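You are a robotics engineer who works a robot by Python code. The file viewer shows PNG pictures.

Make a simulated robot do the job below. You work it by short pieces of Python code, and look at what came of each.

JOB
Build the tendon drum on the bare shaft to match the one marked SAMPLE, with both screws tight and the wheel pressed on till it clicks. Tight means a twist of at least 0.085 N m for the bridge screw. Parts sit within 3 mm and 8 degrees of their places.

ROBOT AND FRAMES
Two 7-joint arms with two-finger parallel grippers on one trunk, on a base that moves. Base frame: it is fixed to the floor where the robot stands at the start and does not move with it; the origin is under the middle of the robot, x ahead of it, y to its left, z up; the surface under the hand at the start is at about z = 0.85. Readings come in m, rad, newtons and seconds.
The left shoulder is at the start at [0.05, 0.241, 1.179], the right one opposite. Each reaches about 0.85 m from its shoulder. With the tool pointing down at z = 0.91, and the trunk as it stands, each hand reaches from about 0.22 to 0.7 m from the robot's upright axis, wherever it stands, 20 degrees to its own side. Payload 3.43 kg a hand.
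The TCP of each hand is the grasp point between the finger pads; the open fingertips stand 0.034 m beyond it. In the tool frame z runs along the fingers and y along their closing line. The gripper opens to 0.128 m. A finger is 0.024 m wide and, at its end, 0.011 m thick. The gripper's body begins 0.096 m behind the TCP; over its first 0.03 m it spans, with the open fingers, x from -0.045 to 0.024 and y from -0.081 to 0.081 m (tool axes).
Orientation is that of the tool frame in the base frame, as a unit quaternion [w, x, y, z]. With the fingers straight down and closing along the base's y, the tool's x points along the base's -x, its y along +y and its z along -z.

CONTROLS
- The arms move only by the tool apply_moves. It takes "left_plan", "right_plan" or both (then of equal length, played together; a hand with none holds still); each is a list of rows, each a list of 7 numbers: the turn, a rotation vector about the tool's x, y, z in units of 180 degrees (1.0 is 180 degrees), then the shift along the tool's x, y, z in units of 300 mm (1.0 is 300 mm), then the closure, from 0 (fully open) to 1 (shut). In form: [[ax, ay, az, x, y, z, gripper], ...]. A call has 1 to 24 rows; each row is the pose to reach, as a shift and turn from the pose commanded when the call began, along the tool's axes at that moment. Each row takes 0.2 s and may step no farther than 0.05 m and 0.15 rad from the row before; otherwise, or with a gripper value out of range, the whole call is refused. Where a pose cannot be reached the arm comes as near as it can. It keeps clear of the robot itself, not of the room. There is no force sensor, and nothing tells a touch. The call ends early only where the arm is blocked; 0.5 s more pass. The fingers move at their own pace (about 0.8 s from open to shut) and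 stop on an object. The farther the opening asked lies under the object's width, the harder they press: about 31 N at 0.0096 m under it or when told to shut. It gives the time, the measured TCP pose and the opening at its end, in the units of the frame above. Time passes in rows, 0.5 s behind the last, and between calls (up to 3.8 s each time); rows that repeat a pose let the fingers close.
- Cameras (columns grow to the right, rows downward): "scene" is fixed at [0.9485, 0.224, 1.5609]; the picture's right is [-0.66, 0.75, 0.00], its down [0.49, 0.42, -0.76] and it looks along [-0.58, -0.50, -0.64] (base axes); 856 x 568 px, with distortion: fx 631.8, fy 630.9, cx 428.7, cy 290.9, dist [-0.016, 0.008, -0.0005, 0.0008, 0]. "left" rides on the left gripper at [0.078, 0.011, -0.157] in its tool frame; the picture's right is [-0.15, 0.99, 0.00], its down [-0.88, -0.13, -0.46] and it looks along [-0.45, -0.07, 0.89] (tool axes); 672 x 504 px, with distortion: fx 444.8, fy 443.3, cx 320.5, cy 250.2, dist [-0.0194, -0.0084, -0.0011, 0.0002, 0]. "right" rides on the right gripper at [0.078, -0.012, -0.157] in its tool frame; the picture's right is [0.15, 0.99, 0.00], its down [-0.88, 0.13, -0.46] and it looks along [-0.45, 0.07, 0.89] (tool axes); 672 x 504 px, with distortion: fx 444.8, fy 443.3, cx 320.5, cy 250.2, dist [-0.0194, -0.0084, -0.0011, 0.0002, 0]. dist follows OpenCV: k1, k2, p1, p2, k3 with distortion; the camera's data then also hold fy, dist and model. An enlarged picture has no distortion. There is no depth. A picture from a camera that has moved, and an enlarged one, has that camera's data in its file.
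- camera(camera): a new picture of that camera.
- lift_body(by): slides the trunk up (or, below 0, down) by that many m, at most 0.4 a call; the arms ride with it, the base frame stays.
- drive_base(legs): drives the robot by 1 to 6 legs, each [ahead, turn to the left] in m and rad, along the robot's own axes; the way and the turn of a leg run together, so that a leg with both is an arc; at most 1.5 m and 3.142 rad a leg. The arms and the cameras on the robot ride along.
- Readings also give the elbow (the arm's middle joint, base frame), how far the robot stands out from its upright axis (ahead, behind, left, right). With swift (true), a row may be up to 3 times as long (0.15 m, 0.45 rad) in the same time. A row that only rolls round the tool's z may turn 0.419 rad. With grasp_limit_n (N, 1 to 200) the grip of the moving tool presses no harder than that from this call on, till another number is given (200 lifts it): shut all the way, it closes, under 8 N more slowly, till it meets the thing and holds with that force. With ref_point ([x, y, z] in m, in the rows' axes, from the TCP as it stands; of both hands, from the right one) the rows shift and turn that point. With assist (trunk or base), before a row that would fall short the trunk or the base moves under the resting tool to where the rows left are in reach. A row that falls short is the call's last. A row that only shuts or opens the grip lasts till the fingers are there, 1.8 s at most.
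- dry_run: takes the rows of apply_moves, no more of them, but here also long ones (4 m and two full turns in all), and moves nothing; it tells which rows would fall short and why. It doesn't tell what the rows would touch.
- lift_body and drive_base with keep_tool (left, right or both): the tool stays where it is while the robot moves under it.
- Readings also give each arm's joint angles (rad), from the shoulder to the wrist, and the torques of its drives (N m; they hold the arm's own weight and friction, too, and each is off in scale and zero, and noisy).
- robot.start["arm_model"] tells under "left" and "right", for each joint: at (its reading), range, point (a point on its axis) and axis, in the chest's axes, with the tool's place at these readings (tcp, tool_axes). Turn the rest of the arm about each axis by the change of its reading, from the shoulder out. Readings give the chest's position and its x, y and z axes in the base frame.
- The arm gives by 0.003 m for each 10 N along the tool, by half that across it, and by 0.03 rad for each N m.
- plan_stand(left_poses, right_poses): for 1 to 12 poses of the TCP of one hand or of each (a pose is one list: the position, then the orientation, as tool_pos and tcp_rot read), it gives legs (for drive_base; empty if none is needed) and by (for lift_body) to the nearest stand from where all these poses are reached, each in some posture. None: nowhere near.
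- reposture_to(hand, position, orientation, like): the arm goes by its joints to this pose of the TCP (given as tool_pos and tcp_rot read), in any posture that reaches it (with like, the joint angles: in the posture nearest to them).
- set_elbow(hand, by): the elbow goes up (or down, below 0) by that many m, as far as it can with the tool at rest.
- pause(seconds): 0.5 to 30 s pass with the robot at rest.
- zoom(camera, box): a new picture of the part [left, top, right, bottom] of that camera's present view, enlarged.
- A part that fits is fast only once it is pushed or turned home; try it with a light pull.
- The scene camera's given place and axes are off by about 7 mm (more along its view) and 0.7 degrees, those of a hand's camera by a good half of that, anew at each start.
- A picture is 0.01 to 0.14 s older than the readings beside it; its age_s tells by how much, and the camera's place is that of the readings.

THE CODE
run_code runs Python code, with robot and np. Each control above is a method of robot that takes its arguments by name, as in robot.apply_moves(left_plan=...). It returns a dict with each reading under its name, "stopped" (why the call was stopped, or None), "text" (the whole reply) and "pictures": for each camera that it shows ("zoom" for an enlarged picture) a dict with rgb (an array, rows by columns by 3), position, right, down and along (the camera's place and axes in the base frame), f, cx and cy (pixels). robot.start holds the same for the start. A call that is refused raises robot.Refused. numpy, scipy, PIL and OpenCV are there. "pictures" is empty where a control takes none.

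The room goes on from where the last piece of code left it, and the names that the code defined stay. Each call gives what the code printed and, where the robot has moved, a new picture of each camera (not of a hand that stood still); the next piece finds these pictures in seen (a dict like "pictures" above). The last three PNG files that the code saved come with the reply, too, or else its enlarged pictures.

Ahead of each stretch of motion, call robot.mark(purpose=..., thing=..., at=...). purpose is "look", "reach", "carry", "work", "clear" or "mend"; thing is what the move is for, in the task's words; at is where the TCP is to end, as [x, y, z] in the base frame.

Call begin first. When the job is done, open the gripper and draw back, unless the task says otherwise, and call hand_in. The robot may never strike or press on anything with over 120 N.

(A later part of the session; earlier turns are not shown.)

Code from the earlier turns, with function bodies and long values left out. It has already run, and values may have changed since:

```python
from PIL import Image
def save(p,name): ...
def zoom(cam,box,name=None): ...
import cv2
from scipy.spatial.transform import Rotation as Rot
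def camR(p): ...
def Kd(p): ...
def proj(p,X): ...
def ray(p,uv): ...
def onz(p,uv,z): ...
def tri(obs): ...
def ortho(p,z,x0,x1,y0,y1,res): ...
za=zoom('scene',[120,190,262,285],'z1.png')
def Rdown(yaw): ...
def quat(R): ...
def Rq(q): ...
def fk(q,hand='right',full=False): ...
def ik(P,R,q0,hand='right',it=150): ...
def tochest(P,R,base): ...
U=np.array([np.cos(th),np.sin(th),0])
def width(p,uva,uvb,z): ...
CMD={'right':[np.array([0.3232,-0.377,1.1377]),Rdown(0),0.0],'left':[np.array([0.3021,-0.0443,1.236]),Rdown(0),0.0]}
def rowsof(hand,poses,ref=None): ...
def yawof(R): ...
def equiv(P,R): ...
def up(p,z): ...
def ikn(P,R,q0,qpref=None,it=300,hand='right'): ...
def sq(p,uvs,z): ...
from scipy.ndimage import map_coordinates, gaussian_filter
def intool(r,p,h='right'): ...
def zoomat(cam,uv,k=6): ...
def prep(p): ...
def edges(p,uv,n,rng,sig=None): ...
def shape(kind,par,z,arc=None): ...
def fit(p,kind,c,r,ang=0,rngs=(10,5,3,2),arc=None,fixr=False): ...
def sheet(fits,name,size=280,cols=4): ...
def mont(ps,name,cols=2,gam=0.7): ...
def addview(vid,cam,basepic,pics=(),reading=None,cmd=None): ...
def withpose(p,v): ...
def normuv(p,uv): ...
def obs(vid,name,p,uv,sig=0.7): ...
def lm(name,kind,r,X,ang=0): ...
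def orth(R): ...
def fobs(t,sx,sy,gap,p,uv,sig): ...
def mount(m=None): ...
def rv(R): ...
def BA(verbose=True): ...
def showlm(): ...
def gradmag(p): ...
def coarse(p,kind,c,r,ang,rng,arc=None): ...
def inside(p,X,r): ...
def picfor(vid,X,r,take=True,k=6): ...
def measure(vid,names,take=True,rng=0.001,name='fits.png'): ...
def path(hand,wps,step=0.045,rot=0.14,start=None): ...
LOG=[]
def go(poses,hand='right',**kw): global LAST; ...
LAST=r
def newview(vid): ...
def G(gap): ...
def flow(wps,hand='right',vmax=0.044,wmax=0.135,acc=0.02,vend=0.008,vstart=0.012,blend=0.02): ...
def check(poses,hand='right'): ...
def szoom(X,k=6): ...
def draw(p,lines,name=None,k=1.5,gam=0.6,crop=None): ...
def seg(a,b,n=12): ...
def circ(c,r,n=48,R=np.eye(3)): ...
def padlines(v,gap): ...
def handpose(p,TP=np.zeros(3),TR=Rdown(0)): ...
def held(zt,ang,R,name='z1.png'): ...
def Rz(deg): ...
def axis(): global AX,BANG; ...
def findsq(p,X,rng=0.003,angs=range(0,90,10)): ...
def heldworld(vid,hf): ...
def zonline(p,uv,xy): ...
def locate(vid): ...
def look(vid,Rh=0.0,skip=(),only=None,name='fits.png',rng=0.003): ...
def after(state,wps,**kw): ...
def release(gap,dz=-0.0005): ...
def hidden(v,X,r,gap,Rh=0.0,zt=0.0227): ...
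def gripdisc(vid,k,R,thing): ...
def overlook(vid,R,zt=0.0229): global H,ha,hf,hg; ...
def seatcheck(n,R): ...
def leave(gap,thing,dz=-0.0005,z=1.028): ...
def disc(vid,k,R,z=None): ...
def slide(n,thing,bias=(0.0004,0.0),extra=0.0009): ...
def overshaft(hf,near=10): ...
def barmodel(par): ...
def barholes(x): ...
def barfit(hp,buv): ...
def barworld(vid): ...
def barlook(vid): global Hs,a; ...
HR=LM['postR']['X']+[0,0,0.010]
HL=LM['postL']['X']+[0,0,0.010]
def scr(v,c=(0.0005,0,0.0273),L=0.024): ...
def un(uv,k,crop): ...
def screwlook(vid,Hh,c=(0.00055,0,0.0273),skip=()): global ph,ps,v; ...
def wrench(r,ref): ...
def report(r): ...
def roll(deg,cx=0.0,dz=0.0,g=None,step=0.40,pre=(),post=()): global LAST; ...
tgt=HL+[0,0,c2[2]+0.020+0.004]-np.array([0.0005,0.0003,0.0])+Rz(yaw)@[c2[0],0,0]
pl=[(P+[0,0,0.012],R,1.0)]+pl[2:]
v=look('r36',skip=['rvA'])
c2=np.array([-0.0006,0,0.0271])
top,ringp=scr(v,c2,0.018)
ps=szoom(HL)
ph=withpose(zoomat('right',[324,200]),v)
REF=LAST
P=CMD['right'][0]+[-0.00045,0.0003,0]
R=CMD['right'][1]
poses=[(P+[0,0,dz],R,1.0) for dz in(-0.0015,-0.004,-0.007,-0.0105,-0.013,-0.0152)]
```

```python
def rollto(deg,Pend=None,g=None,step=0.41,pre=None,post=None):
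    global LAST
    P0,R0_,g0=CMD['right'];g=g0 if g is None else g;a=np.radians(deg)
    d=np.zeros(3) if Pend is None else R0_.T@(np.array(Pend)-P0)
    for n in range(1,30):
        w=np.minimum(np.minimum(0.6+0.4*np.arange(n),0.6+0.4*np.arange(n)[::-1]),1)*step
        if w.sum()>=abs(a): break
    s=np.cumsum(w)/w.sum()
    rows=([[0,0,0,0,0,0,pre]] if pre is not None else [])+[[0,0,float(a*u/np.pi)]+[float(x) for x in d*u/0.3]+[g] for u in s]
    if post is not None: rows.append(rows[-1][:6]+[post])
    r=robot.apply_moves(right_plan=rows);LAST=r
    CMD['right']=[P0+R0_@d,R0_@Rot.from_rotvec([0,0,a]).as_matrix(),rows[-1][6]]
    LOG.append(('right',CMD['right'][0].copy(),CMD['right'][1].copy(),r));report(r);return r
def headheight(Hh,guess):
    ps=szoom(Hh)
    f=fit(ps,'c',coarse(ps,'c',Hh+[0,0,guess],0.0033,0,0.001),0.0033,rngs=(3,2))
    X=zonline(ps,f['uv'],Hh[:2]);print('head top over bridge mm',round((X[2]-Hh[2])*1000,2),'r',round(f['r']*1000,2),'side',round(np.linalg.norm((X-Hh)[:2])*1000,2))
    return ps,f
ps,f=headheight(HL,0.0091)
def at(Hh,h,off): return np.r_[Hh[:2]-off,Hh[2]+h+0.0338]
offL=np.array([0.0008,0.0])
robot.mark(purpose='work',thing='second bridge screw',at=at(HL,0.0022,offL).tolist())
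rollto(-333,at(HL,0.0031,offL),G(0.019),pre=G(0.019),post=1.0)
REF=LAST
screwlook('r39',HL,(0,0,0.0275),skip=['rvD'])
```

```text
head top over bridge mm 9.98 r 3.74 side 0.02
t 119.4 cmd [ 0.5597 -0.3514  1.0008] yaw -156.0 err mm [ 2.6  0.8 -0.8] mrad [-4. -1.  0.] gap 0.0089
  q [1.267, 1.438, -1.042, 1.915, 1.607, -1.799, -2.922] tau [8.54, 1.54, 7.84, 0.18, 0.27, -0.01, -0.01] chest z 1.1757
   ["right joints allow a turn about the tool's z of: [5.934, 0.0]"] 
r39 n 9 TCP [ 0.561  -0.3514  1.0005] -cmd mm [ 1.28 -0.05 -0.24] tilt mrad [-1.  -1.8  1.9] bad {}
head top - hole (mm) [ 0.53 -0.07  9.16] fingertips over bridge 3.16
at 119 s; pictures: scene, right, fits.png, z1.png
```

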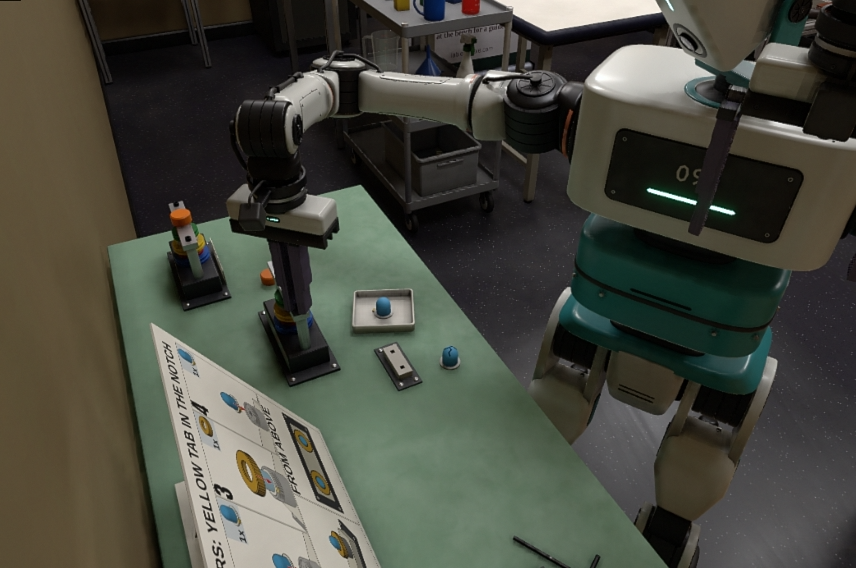

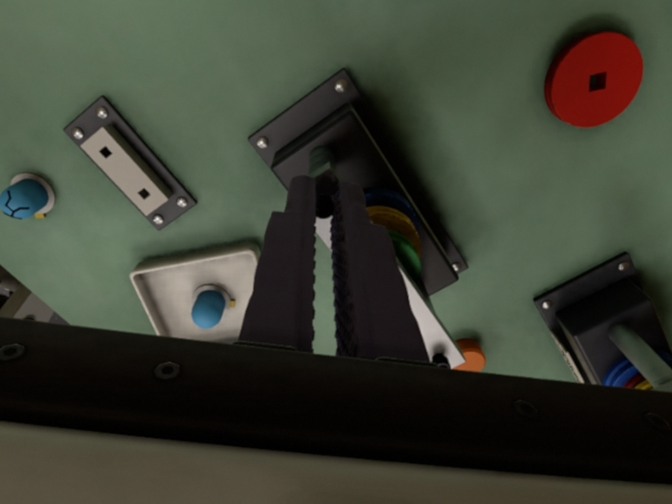

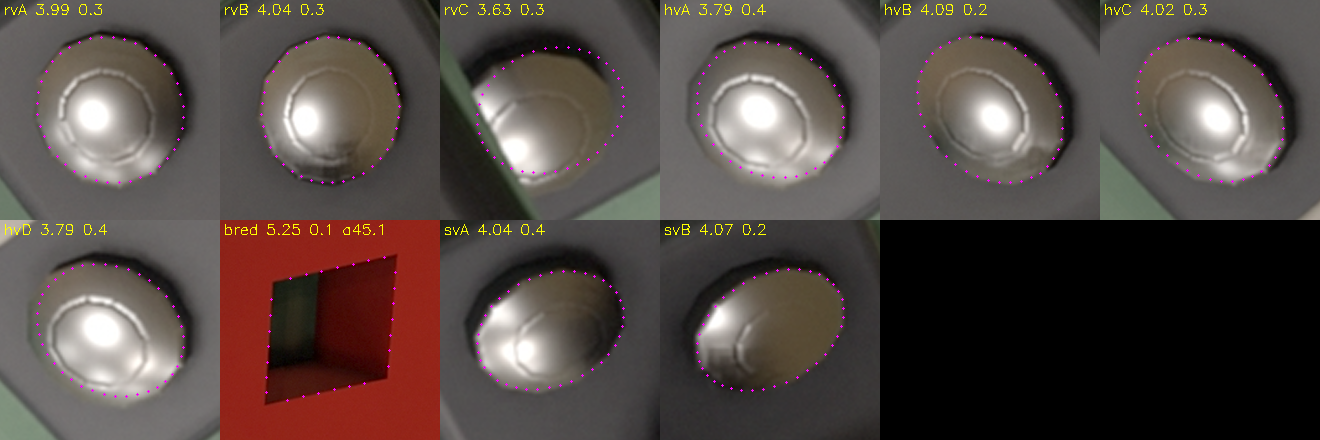

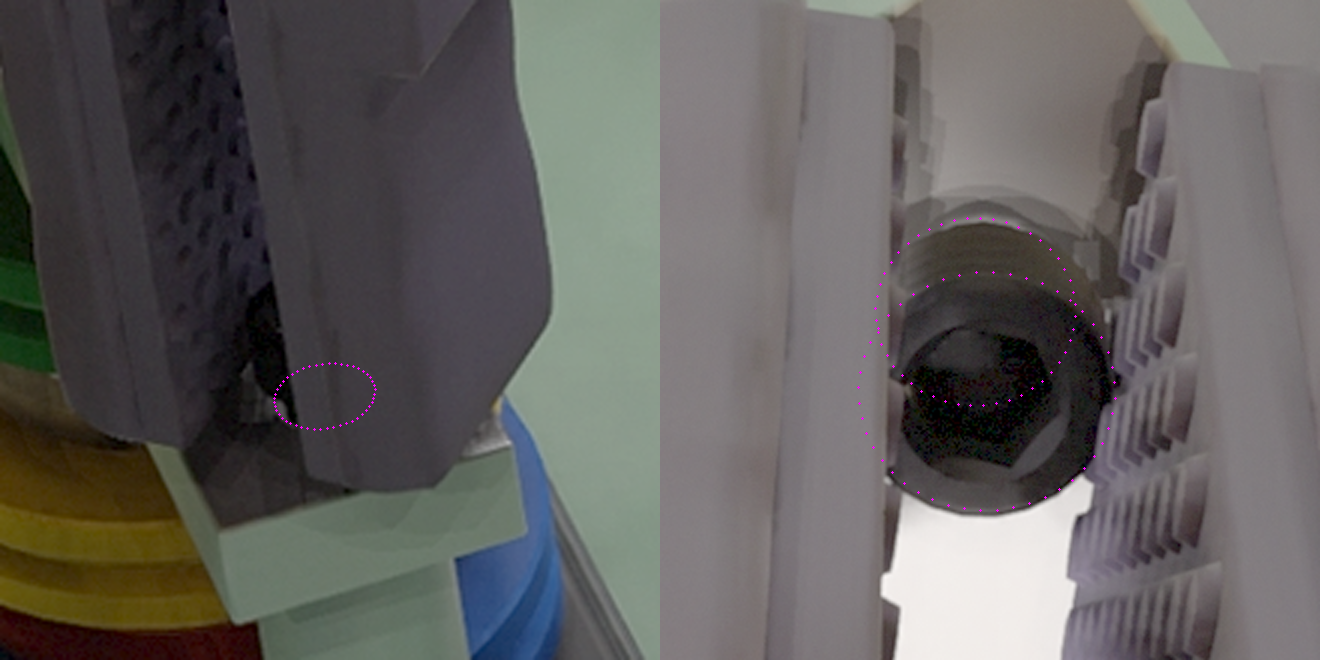

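```python
def headtop(Hh,guess,name='z2.png'):
    """height of the head's top over the bridge, from the scene camera: best match of socket and rim circles"""
    ps=szoom(Hh);gx,gy=gradmag(ps);best=[]
    for h in np.arange(guess-0.0015,guess+0.0015,0.00005):
        for s in np.arange(-0.0003,0.00031,0.0001):
            sc=0
            for r_,arc in((0.0033,(0,360)),(0.0046,(180,300)),(0.0046,(0,120))):
                P,T=shape('c',[Hh[0]+s*U[0],Hh[1]+s*U[1],r_],Hh[2]+h,arc);uv=proj(ps,P[::3]);t=proj(ps,P[::3]+T[::3]*1e-4)-uv;t/=np.linalg.norm(t,axis=1,keepdims=True)
                gxx=map_coordinates(gx.mean(2),[uv[:,1],uv[:,0]],order=1);gyy=map_coordinates(gy.mean(2),[uv[:,1],uv[:,0]],order=1)
                out=(uv-proj(ps,Hh+[0,0,h])[0]);n=np.c_[t[:,1],-t[:,0]];n*=np.sign((n*out).sum(1))[:,None]
                d=gxx*n[:,0]+gyy*n[:,1]
                if r_==0.0033: sc+=np.sqrt(np.clip(d,0,None)).mean()
            best.append((sc,h,s))
    sc,h,s=max(best);print('head top over bridge mm',round(h*1000,2),'side',round(s*1000,2))
    c=Hh+[0,0,h]+s*U;u=proj(ps,Hh)[0].astype(int)
    draw(ps,[circ(c,0.0033,24),circ(c-[0,0,0.0055],0.005,24)],name,k=7,gam=0.5,crop=(u[0]-60,u[1]-70,u[0]+60,u[1]+40));return h
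roll(333,cx=-0.0004,dz=0.0012)
print('force by hand',wrench(LAST,REF))
h=headtop(HL,0.0083)
```

```text
t 122.9 cmd [ 0.5596 -0.3512  0.9996] yaw -129.0 err mm [1.9 0.4 0.2] mrad [-1.  2.  1.] gap 0.0089
  q [1.271, 1.438, -1.054, 1.911, 1.609, -1.794, 2.889] tau [7.82, 1.92, 8.0, -0.18, 0.09, -0.08, 0.01] chest z 1.1768
   ["right joints allow a turn about the tool's z of: [0.0, -5.76]"] 
force by hand [ 0.24 -0.91 -0.96  0.02  0.   -0.02]
head top over bridge mm 9.0 side 0.2
at 123 s; pictures: scene, right, z2.png
```

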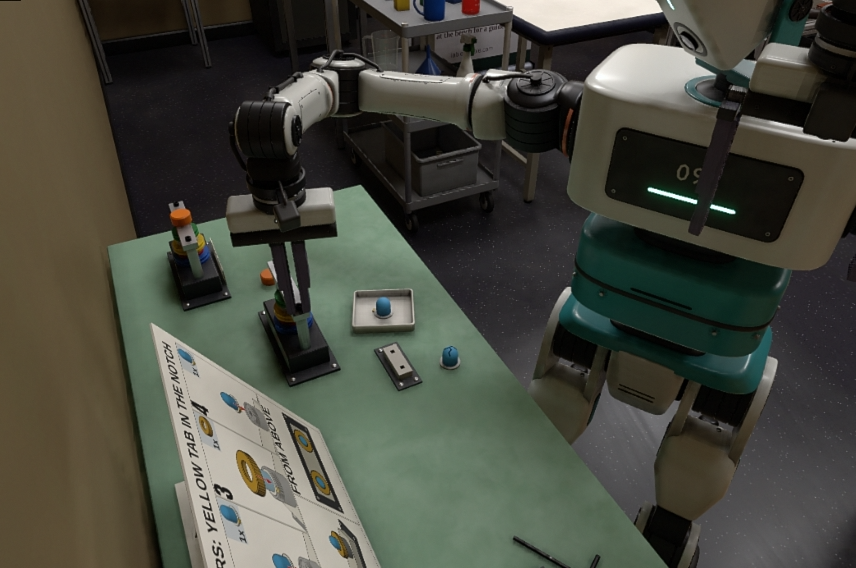

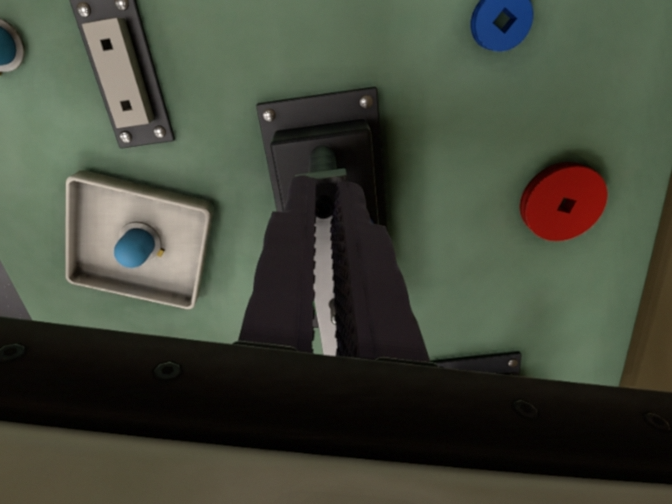

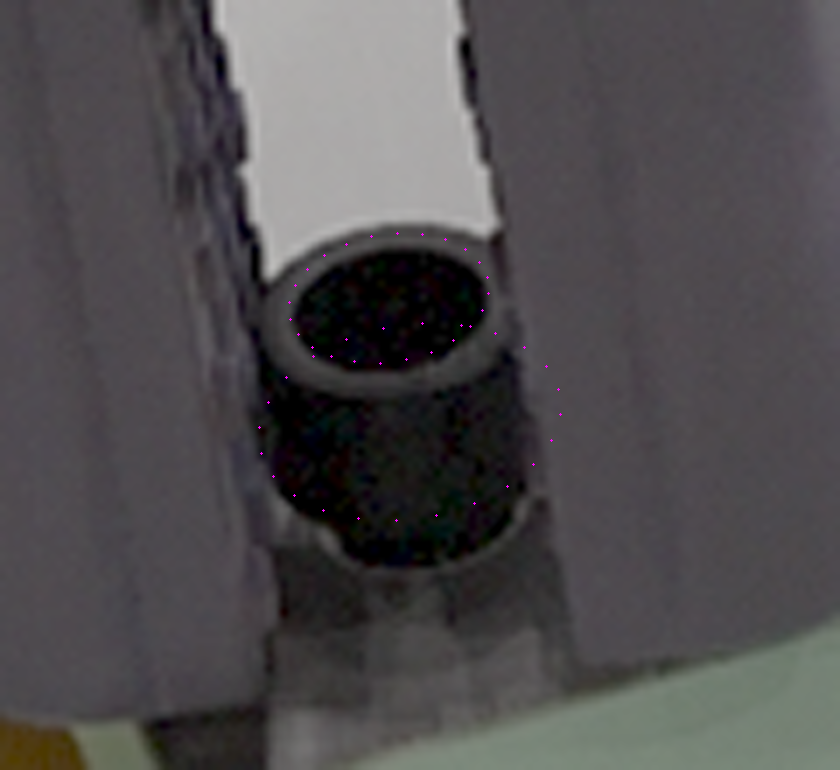

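```python
def sock(ps,Hh,guess,name=None):
    X=Hh+[0,0,guess];g=gaussian_filter((ps['rgb'].mean(2)/255.)**0.5,0.8);best=[]
    a=np.radians(np.arange(0,360,10));ring=np.c_[np.cos(a),np.sin(a),0*a]
    for h in np.arange(-0.0016,0.0016,0.00004):
        for s in np.arange(-0.0004,0.00041,0.0001):
            c=X+[0,0,h]+s*U;val=lambda r:map_coordinates(g,proj(ps,c+ring*r)[:,::-1].T,order=1)
            best.append((np.sort(np.minimum(val(0.0037),val(0.0041))-val(0.0027))[4:].mean(),guess+h,s))
    sc,h,s=max(best);print('head top over bridge mm',round(h*1000,2),'side',round(s*1000,2),'score',round(sc,3))
    if name:
        c=Hh+[0,0,h]+s*U;u=proj(ps,Hh)[0].astype(int)
        draw(ps,[circ(c,0.0032,24)],name,k=6,gam=0.5,crop=(u[0]-60,u[1]-70,u[0]+60,u[1]+40))
    return h
sock(f['p'],HL,0.0092);sock(szoom(HL),HL,0.0083,'z1.png')
# the sample's screw, for comparison
Hs_=onz(za,[220+573/3,40+728/3],HL[2]+0.006);print(Hs_)
sock(szoom(HR),HR,0.009,'z2.png')
```

```text
head top over bridge mm 9.44 side -0.0 score 0.214
head top over bridge mm 8.54 side 0.1 score 0.205
[ 0.569  -0.6148  0.9699]
head top over bridge mm 10.56 side 0.4 score 0.01
at 123 s; pictures: z1.png, z2.png
```

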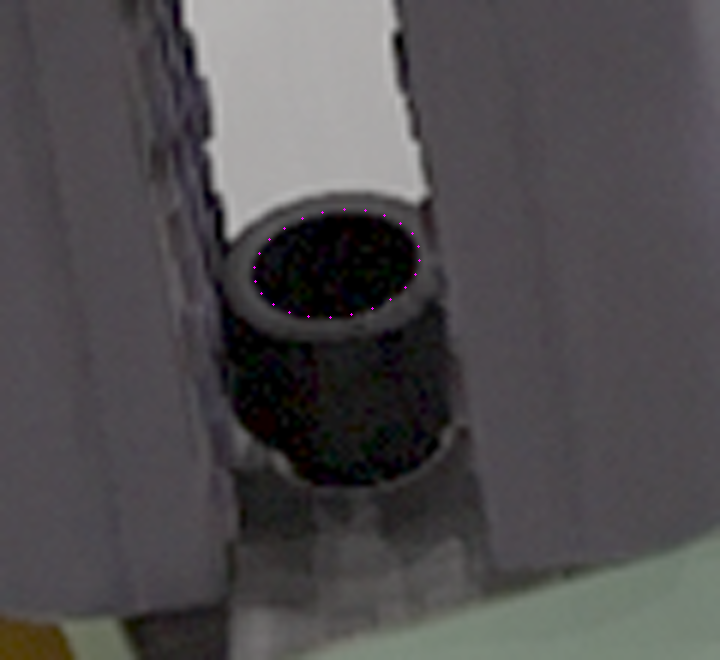

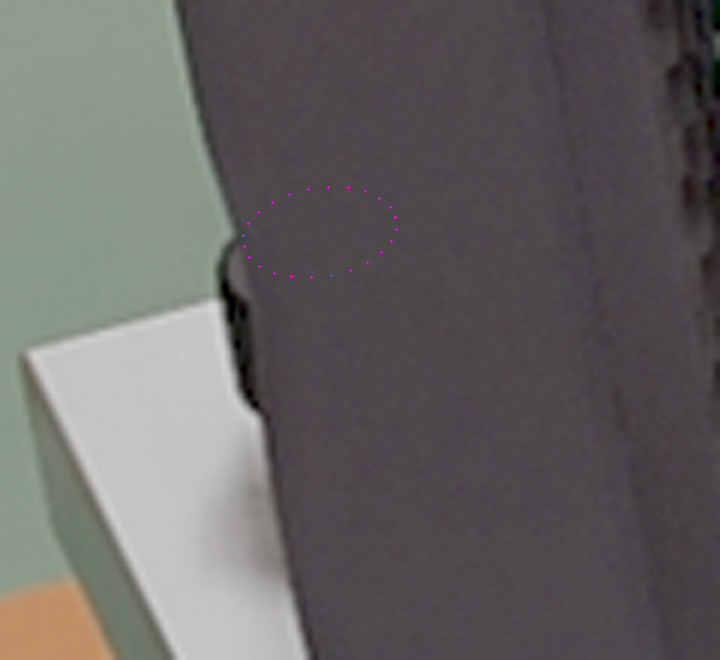

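```python
offL=np.array([0.0011,0.0])
def stroke(Hh,off,h,back,fwd,thing):
    robot.mark(purpose='work',thing=thing,at=at(Hh,h-fwd/360*0.001,off).tolist())
    rollto(-back,at(Hh,h,off),G(0.019),pre=G(0.019),post=1.0)
    if fwd: rollto(fwd,at(Hh,h-fwd/360*0.001-0.0002,off))
stroke(HL,offL,0.0024,333,333,'second bridge screw')
h=sock(szoom(HL),HL,0.0076,'z1.png')
screwlook('r40',HL,(0,0,0.0275))
```

```text
t 127.7 cmd [ 0.5594 -0.3514  1.0001] yaw -156.0 err mm [ 1.8  0.1 -1.1] mrad [-5. -3. -4.] gap 0.0085
  q [1.23, 1.438, -1.014, 1.922, 1.599, -1.796, -2.913] tau [8.47, 1.87, 7.34, 0.08, 0.32, 0.16, -0.06] chest z 1.1792
   ["right joints allow a turn about the tool's z of: [5.934, 0.0]"] 
t 131.1 cmd [ 0.5594 -0.3514  0.9989] yaw -129.0 err mm [ 0.6 -0.6  1.6] mrad [-4.  0. -1.] gap 0.0085
  q [1.21, 1.442, -0.998, 1.922, 1.599, -1.787, 2.894] tau [7.23, 2.24, 7.66, 0.54, 0.45, 0.05, 0.01] chest z 1.1807
   ["right joints allow a turn about the tool's z of: [0.0, -5.76]"] 
head top over bridge mm 7.64 side 0.2 score 0.206
r40 n 6 TCP [ 0.5602 -0.3519  0.999 ] -cmd mm [ 0.85 -0.47  0.09] tilt mrad [-1.9 -0.4 -1.4] bad {}
head top - hole (mm) [-0.24 -0.52  7.66] fingertips over bridge 1.66
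at 131 s; pictures: scene, fits.png, z1.png
```

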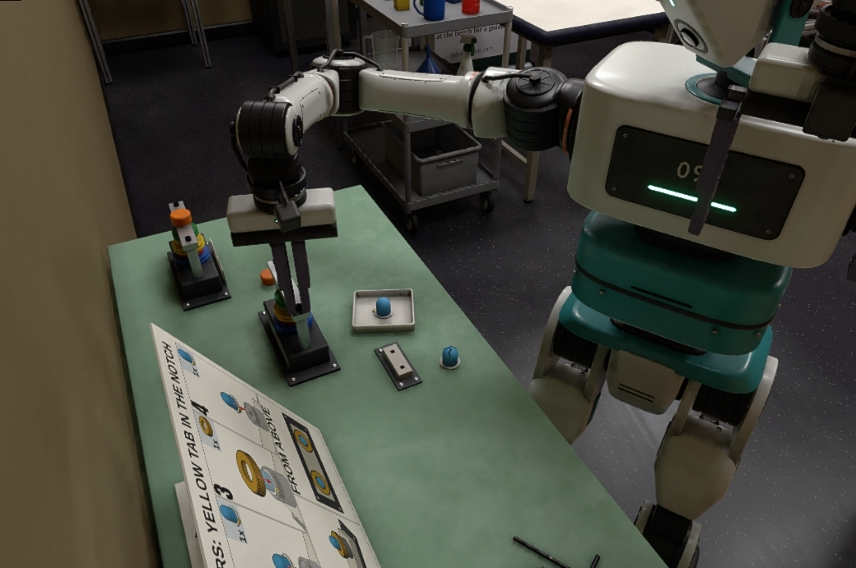

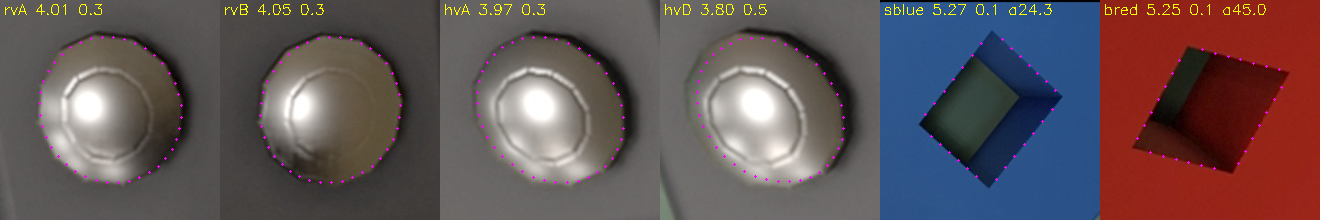

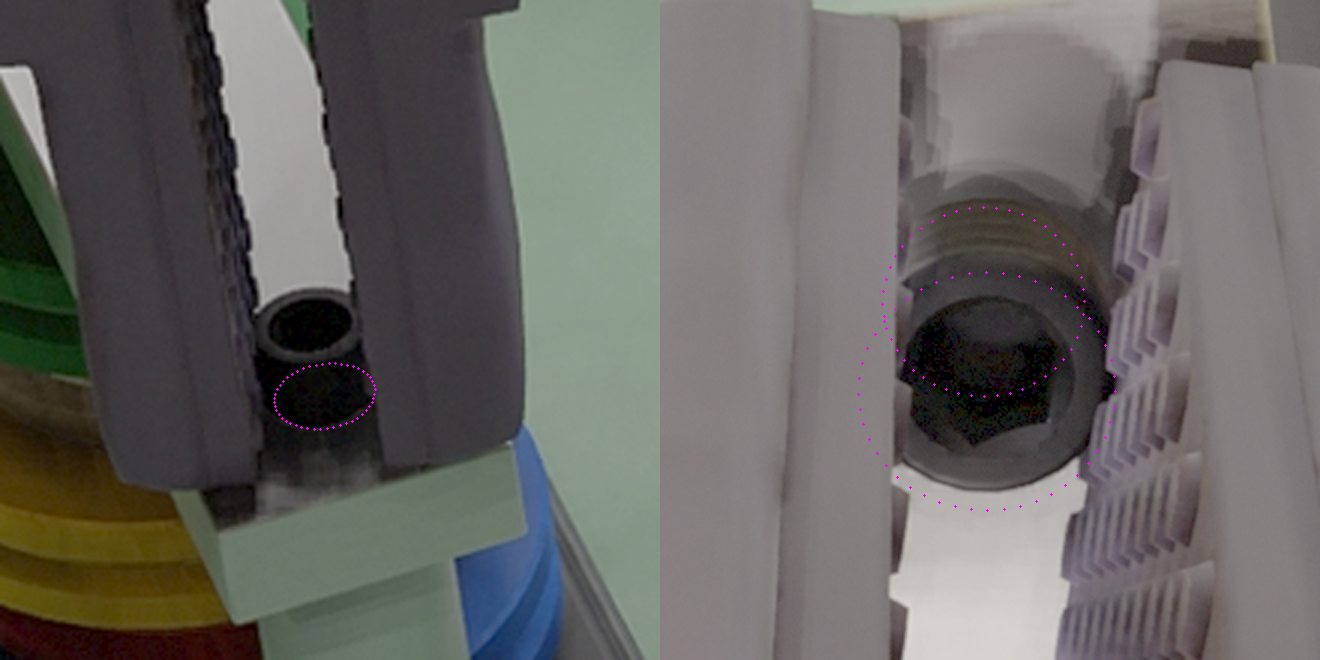

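```python
offL=np.array([0.0009,-0.0001])
stroke(HL,offL,0.0018,333,333,'second bridge screw')
h=sock(szoom(HL),HL,0.0067,'z2.png')
screwlook('r41',HL,(0,0,0.0275))
```

```text
t 136.1 cmd [ 0.5596 -0.3513  0.9995] yaw -156.0 err mm [-0.5  0.4  0.3] mrad [-2. -2. -2.] gap 0.0089
  q [1.112, 1.433, -0.89, 1.922, 1.588, -1.803, -2.92] tau [8.6, 2.84, 7.75, 0.43, 0.26, 0.15, -0.05] chest z 1.1811
   ["right joints allow a turn about the tool's z of: [5.934, 0.0]"] 
t 139.4 cmd [ 0.5596 -0.3513  0.9983] yaw -129.0 err mm [ 0.3 -0.4  0.4] mrad [-2.  4. -1.] gap 0.0089
  q [1.079, 1.426, -0.86, 1.916, 1.58, -1.806, 2.892] tau [7.49, 2.95, 7.48, 0.11, 0.1, 0.77, 0.0] chest z 1.1826
   ["right joints allow a turn about the tool's z of: [0.0, -5.76]"] 
head top over bridge mm 6.7 side 0.2 score 0.207
r41 n 6 TCP [ 0.5604 -0.3518  0.9991] -cmd mm [ 0.85 -0.55  0.72] tilt mrad [-2.2  2.9 -0.5] bad {}
head top - hole (mm) [-0.13 -0.5   7.69] fingertips over bridge 1.69
at 139 s; pictures: scene, z2.png, fits.png, z1.png
```

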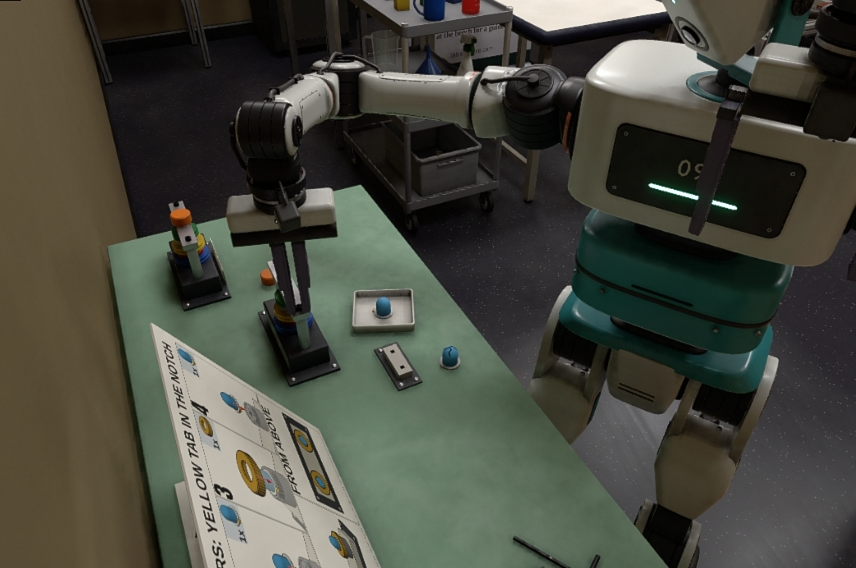

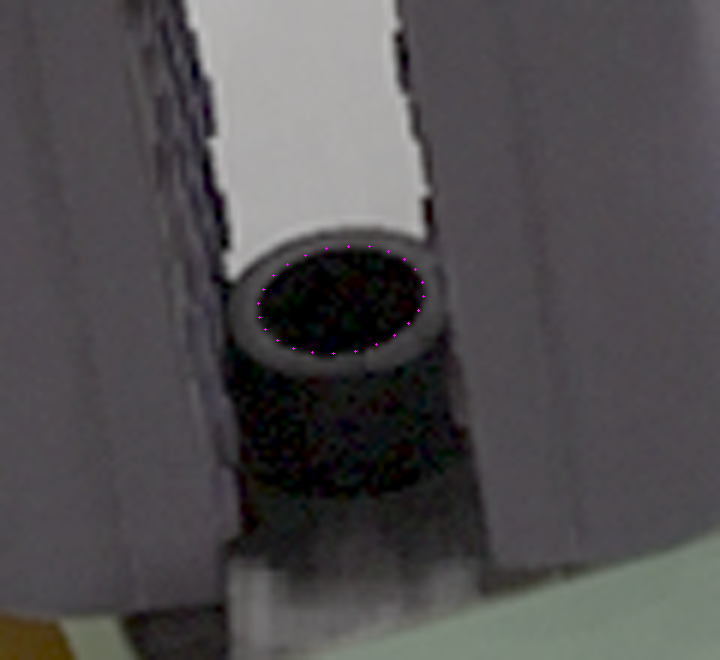

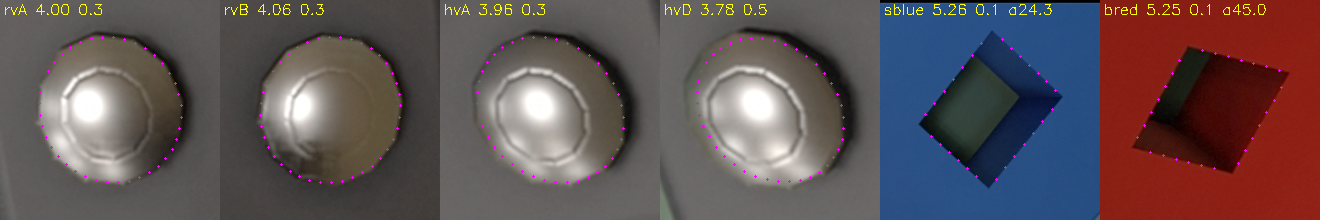

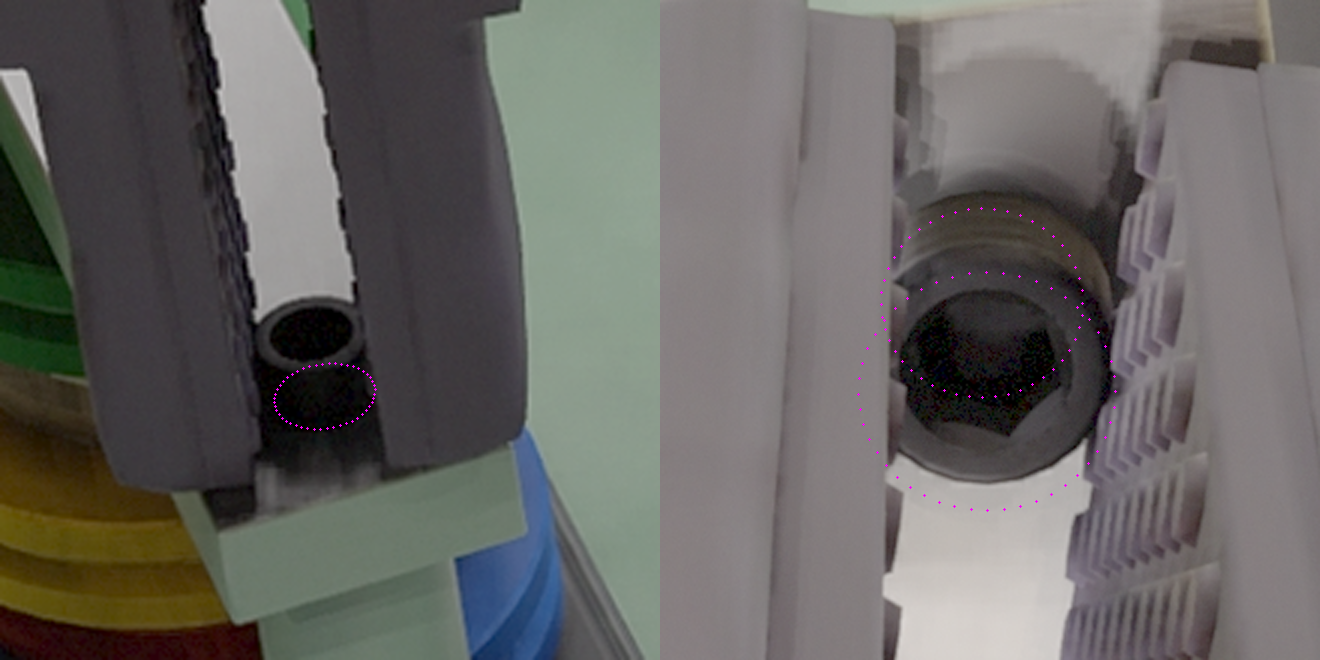

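```python
offL=np.array([0.0008,-0.0004])
robot.mark(purpose='work',thing='second bridge screw',at=at(HL,0.0004,offL).tolist())
rollto(-333,at(HL,0.0008,offL),G(0.019),pre=G(0.019),post=1.0)
HEX=[]
def hexshot(lab):
    p=handpose(zoomat('right',[324,204]));im=ortho(p,-0.0285,-0.008,0.008,-0.008,0.008,0.00004)
    im=(255*np.clip(gaussian_filter(im/255.,(1.5,1.5,0))*4,0,1)**0.6).astype('u1');cv2.putText(im,lab,(4,18),0,0.6,(255,255,0),2);HEX.append(im)
    t=HEX[-6:]
    while len(t)%3:t=t+[t[0]*0]
    Image.fromarray(np.vstack([np.hstack(t[i:i+3]) for i in range(0,len(t),3)])).save('hex.png')
hexshot('0 tau %.2f'%LAST['right_joint torques'][6])
v=look('r42',skip=['rvD','rvC']);print('fingertips over bridge',(v['TP'][2]-0.0335-HL[2])*1000,(v['TP']-HL)*1000)
rollto(170,CMD['right'][0]-[0,0,0.0004])
hexshot('170 tau %.2f'%LAST['right_joint torques'][6])
print([ (np.round(np.degrees(yawof(l[2]))),l[3]['right_joint torques'][6]) for l in LOG[-22:]])
```

```text
t 144.0 cmd [ 0.5597 -0.351   0.9985] yaw -156.0 err mm [ 0.7 -0.3 -0.2] mrad [-2. -0. -2.] gap 0.0085
  q [1.045, 1.421, -0.817, 1.92, 1.574, -1.815, -2.918] tau [8.34, 3.75, 7.71, 0.04, 0.15, 0.2, -0.08] chest z 1.1805
   ["right joints allow a turn about the tool's z of: [5.934, 0.0]"] 
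r42 n 9 TCP [ 0.5609 -0.3515  0.9985] -cmd mm [ 1.16 -0.47  0.02] tilt mrad [-2.3 -2.5 -1.8] bad {}
fingertips over bridge 1.1220440190108372 [ 0.3603 -0.0702 34.622 ]
t 146.2 cmd [ 0.5597 -0.351   0.9981] yaw 34.0 err mm [ 1.8 -0.4 -0.3] mrad [-2. -1. -1.] gap 0.0085
  q [1.007, 1.421, -0.785, 1.923, 1.569, -1.81, 0.047] tau [7.69, 3.3, 8.0, 0.81, 0.47, 0.23, 0.09] chest z 1.1833
   ["right joints allow a turn about the tool's z of: [2.967, -2.967]"] 
[(np.float64(68.0), 0.0), (np.float64(67.0), -0.05), (np.float64(67.0), -0.02), (np.float64(176.0), -0.09), (np.float64(176.0), -0.04), (np.float64(176.0), -0.1), (np.float64(26.0), -0.02), (np.float64(-148.0), 0.0), (np.float64(-148.0), 0.01), (np.float64(5.0), -0.06), (np.float64(5.0), -0.04), (np.float64(176.0), 0.01), (np.float64(176.0), 0.01), (np.float64(-129.0), -0.02), (np.float64(-156.0), -0.01), (np.float64(-129.0), 0.01), (np.float64(-156.0), -0.06), (np.float64(-129.0), 0.01), (np.float64(-156.0), -0.05), (np.float64(-129.0), 0.0), (np.float64(-156.0), -0.08), (np.float64(34.0), 0.09)]
at 146 s; pictures: scene, right, fits.png, hex.png
```

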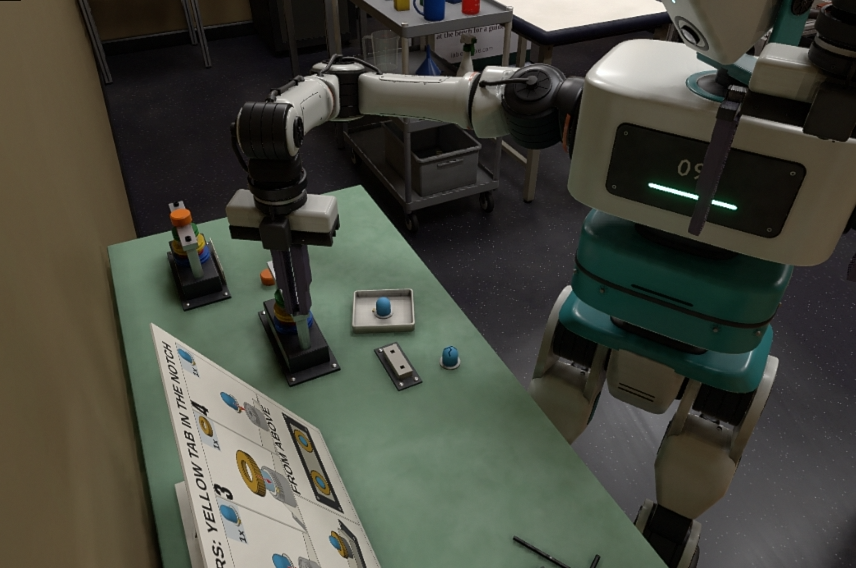

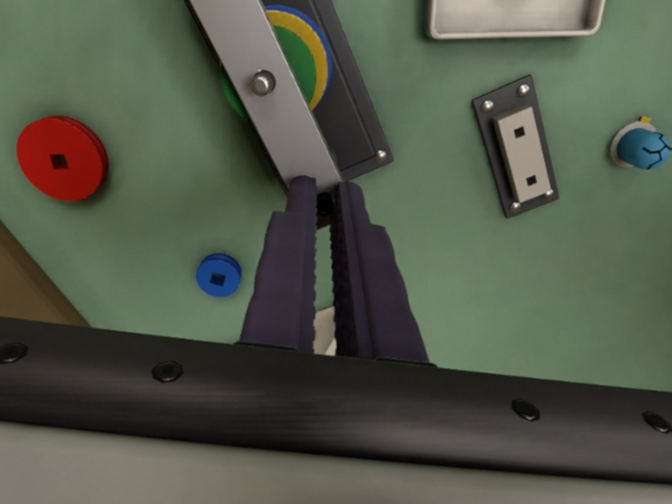

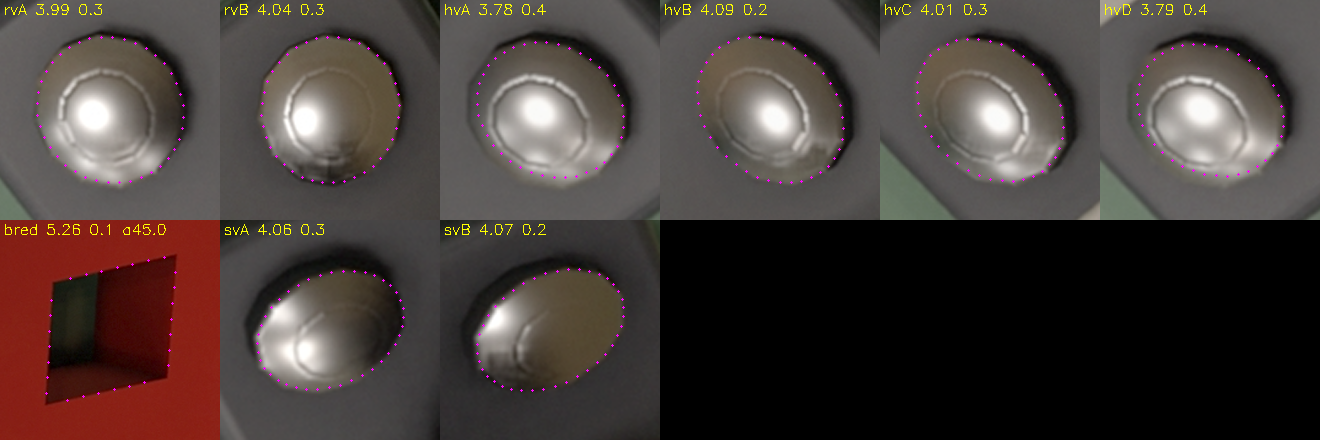

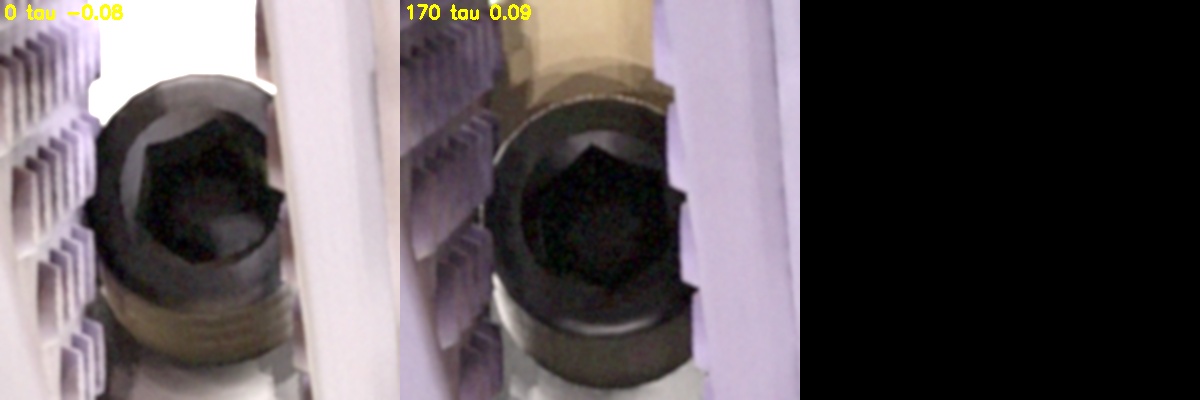

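```python
rollto(30,CMD['right'][0],step=0.2)
hexshot('200 tau %.2f'%LAST['right_joint torques'][6])
v=look('r43',skip=['rvC']);print('fingertips over bridge',(v['TP'][2]-0.0335-HL[2])*1000,(v['TP']-HL)*1000)
```

```text
t 147.5 cmd [ 0.5597 -0.351   0.9981] yaw 4.0 err mm [ 1.4 -0.7 -0.4] mrad [-2. -0. -4.] gap 0.0089
  q [0.997, 1.421, -0.773, 1.923, 1.569, -1.812, 0.576] tau [7.42, 3.73, 7.52, 0.91, 0.49, 0.13, 0.0] chest z 1.1833
   ["right joints allow a turn about the tool's z of: [2.443, -3.491]"] 
r43 n 5 TCP [ 0.5608 -0.3511  0.9979] -cmd mm [ 1.16 -0.1  -0.13] tilt mrad [-3.4 -0.5 -5.2] bad {}
fingertips over bridge 0.5746299924545006 [ 0.3589  0.3025 34.0746]
at 147 s; pictures: scene, right, hex.png, fits.png
```

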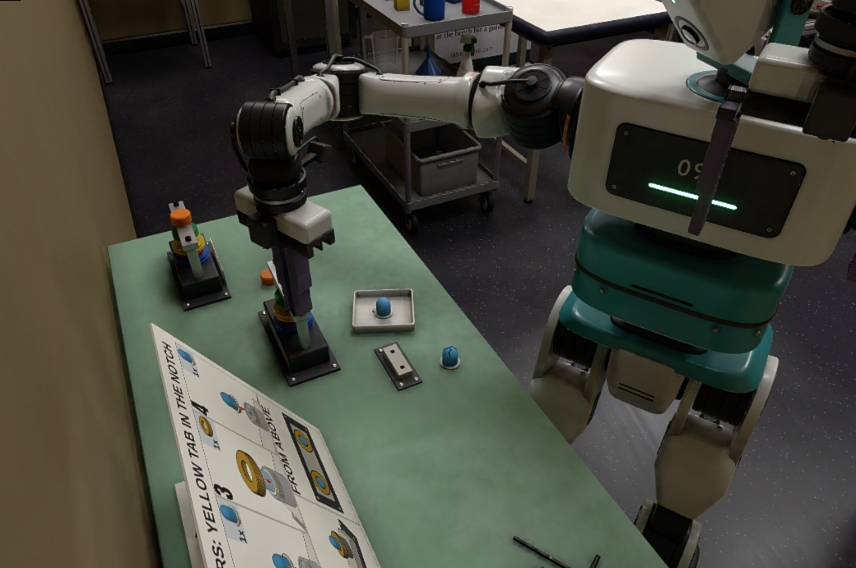

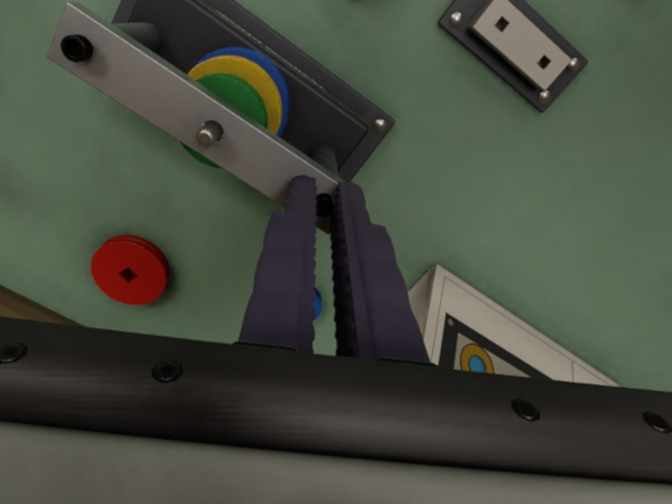

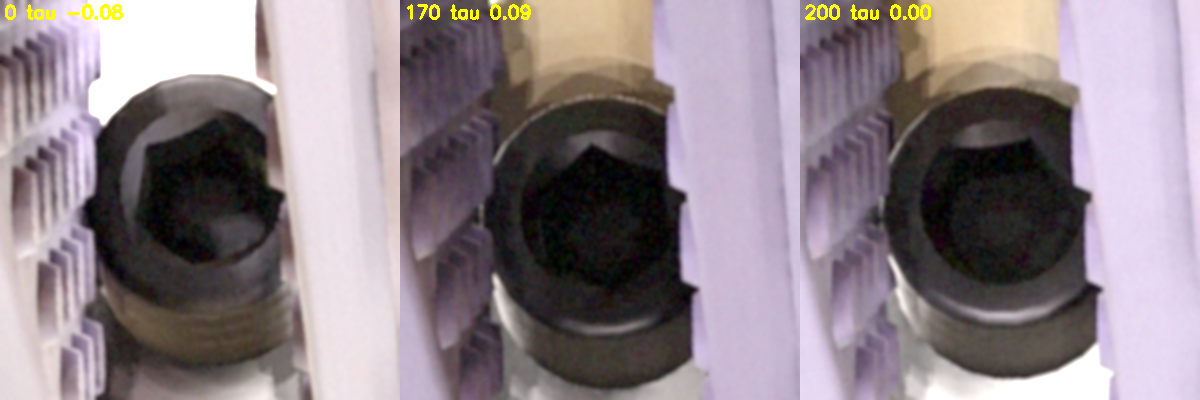

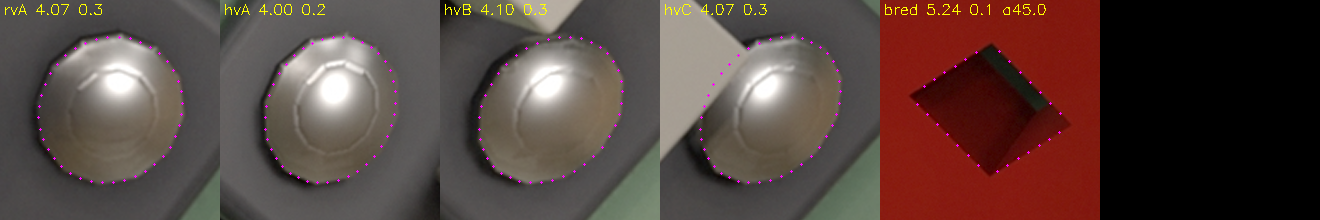

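```python
def lean(deg,n=3):
    P,R,g=CMD['right'];return go([(P,Rz(-deg*(i+1)/n)@R,g) for i in range(n)])
lean(3)
hexshot('203 tau %.2f'%LAST['right_joint torques'][6])
```

```text
t 148.2 cmd [ 0.5597 -0.351   0.9981] yaw 1.0 err mm [ 1.5 -0.6 -0.4] mrad [-4. -0.  3.] gap 0.0089
  q [0.997, 1.417, -0.773, 1.923, 1.566, -1.817, 0.623] tau [7.58, 3.32, 7.42, 1.16, 0.47, 0.04, -0.01] chest z 1.1833
   ["right joints allow a turn about the tool's z of: [2.269, -3.491]"]
at 148 s; pictures: scene, hex.png
```

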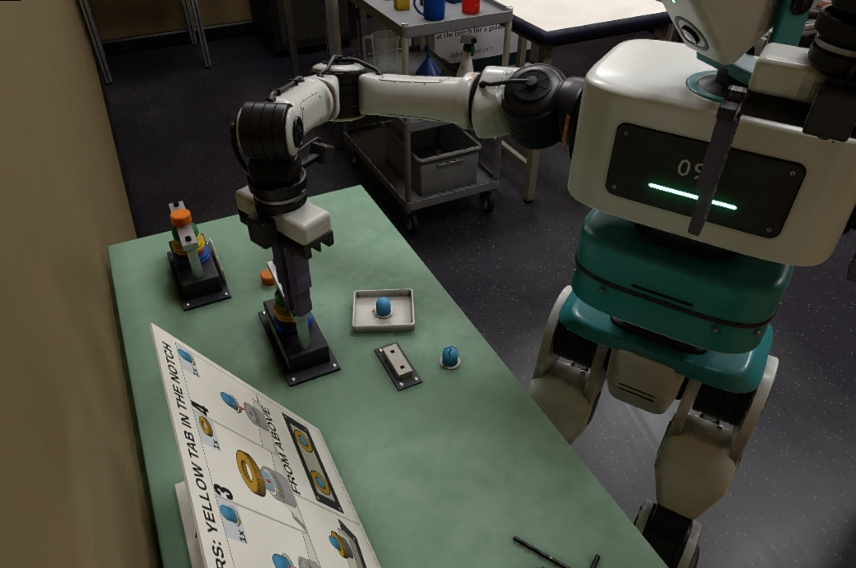

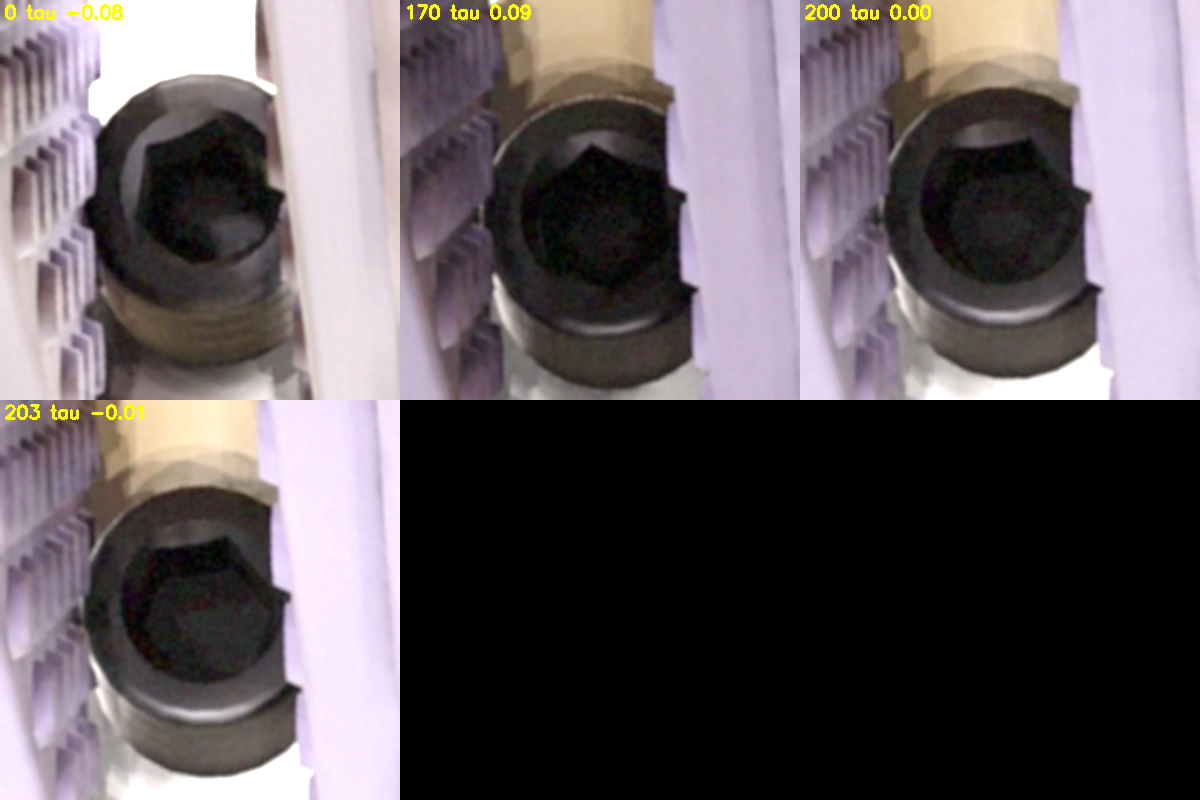

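```python
REF=LAST;v0=look('r44',skip=['rvC','hvC'],name='fits.png')
P0,R,g=CMD['right']
robot.mark(purpose='work',thing='second bridge screw (light pull)',at=(P0+[0,0,0.007]).tolist())
go([(P0+[0,0,0.0035],R,g),(P0+[0,0,0.007],R,g)])
print('force by hand',wrench(LAST,REF))
v=look('r45',skip=['rvC','hvC']);print('rise mm',(v['TP']-v0['TP'])*1000)
hexshot('pull')
```

```text
r44 n 3 TCP [ 0.5606 -0.3511  0.9979] -cmd mm [ 0.96 -0.09 -0.2 ] tilt mrad [-5.2 -0.1  2.5] bad {}
t 148.7 cmd [ 0.5597 -0.351   1.0051] yaw 1.0 err mm [ 1.7 -0.7 -7.3] mrad [-0.  8. -5.] gap 0.009
  q [1.0, 1.412, -0.771, 1.916, 1.571, -1.827, 0.628] tau [11.85, 4.98, 12.45, 0.99, 0.56, -0.43, -0.11] chest z 1.1832
   ["right joints allow a turn about the tool's z of: [2.269, -3.491]"]
force by hand [-1.49 -0.97 15.64  0.02  0.02  0.1 ]
r45 n 4 TCP [ 0.5609 -0.3513  0.998 ] -cmd mm [ 1.22 -0.33 -7.1 ] tilt mrad [-1.2  9.1 -5.1] bad {}
rise mm [ 0.2603 -0.2403  0.0978]
at 149 s; pictures: scene, fits.png, hex.png
```

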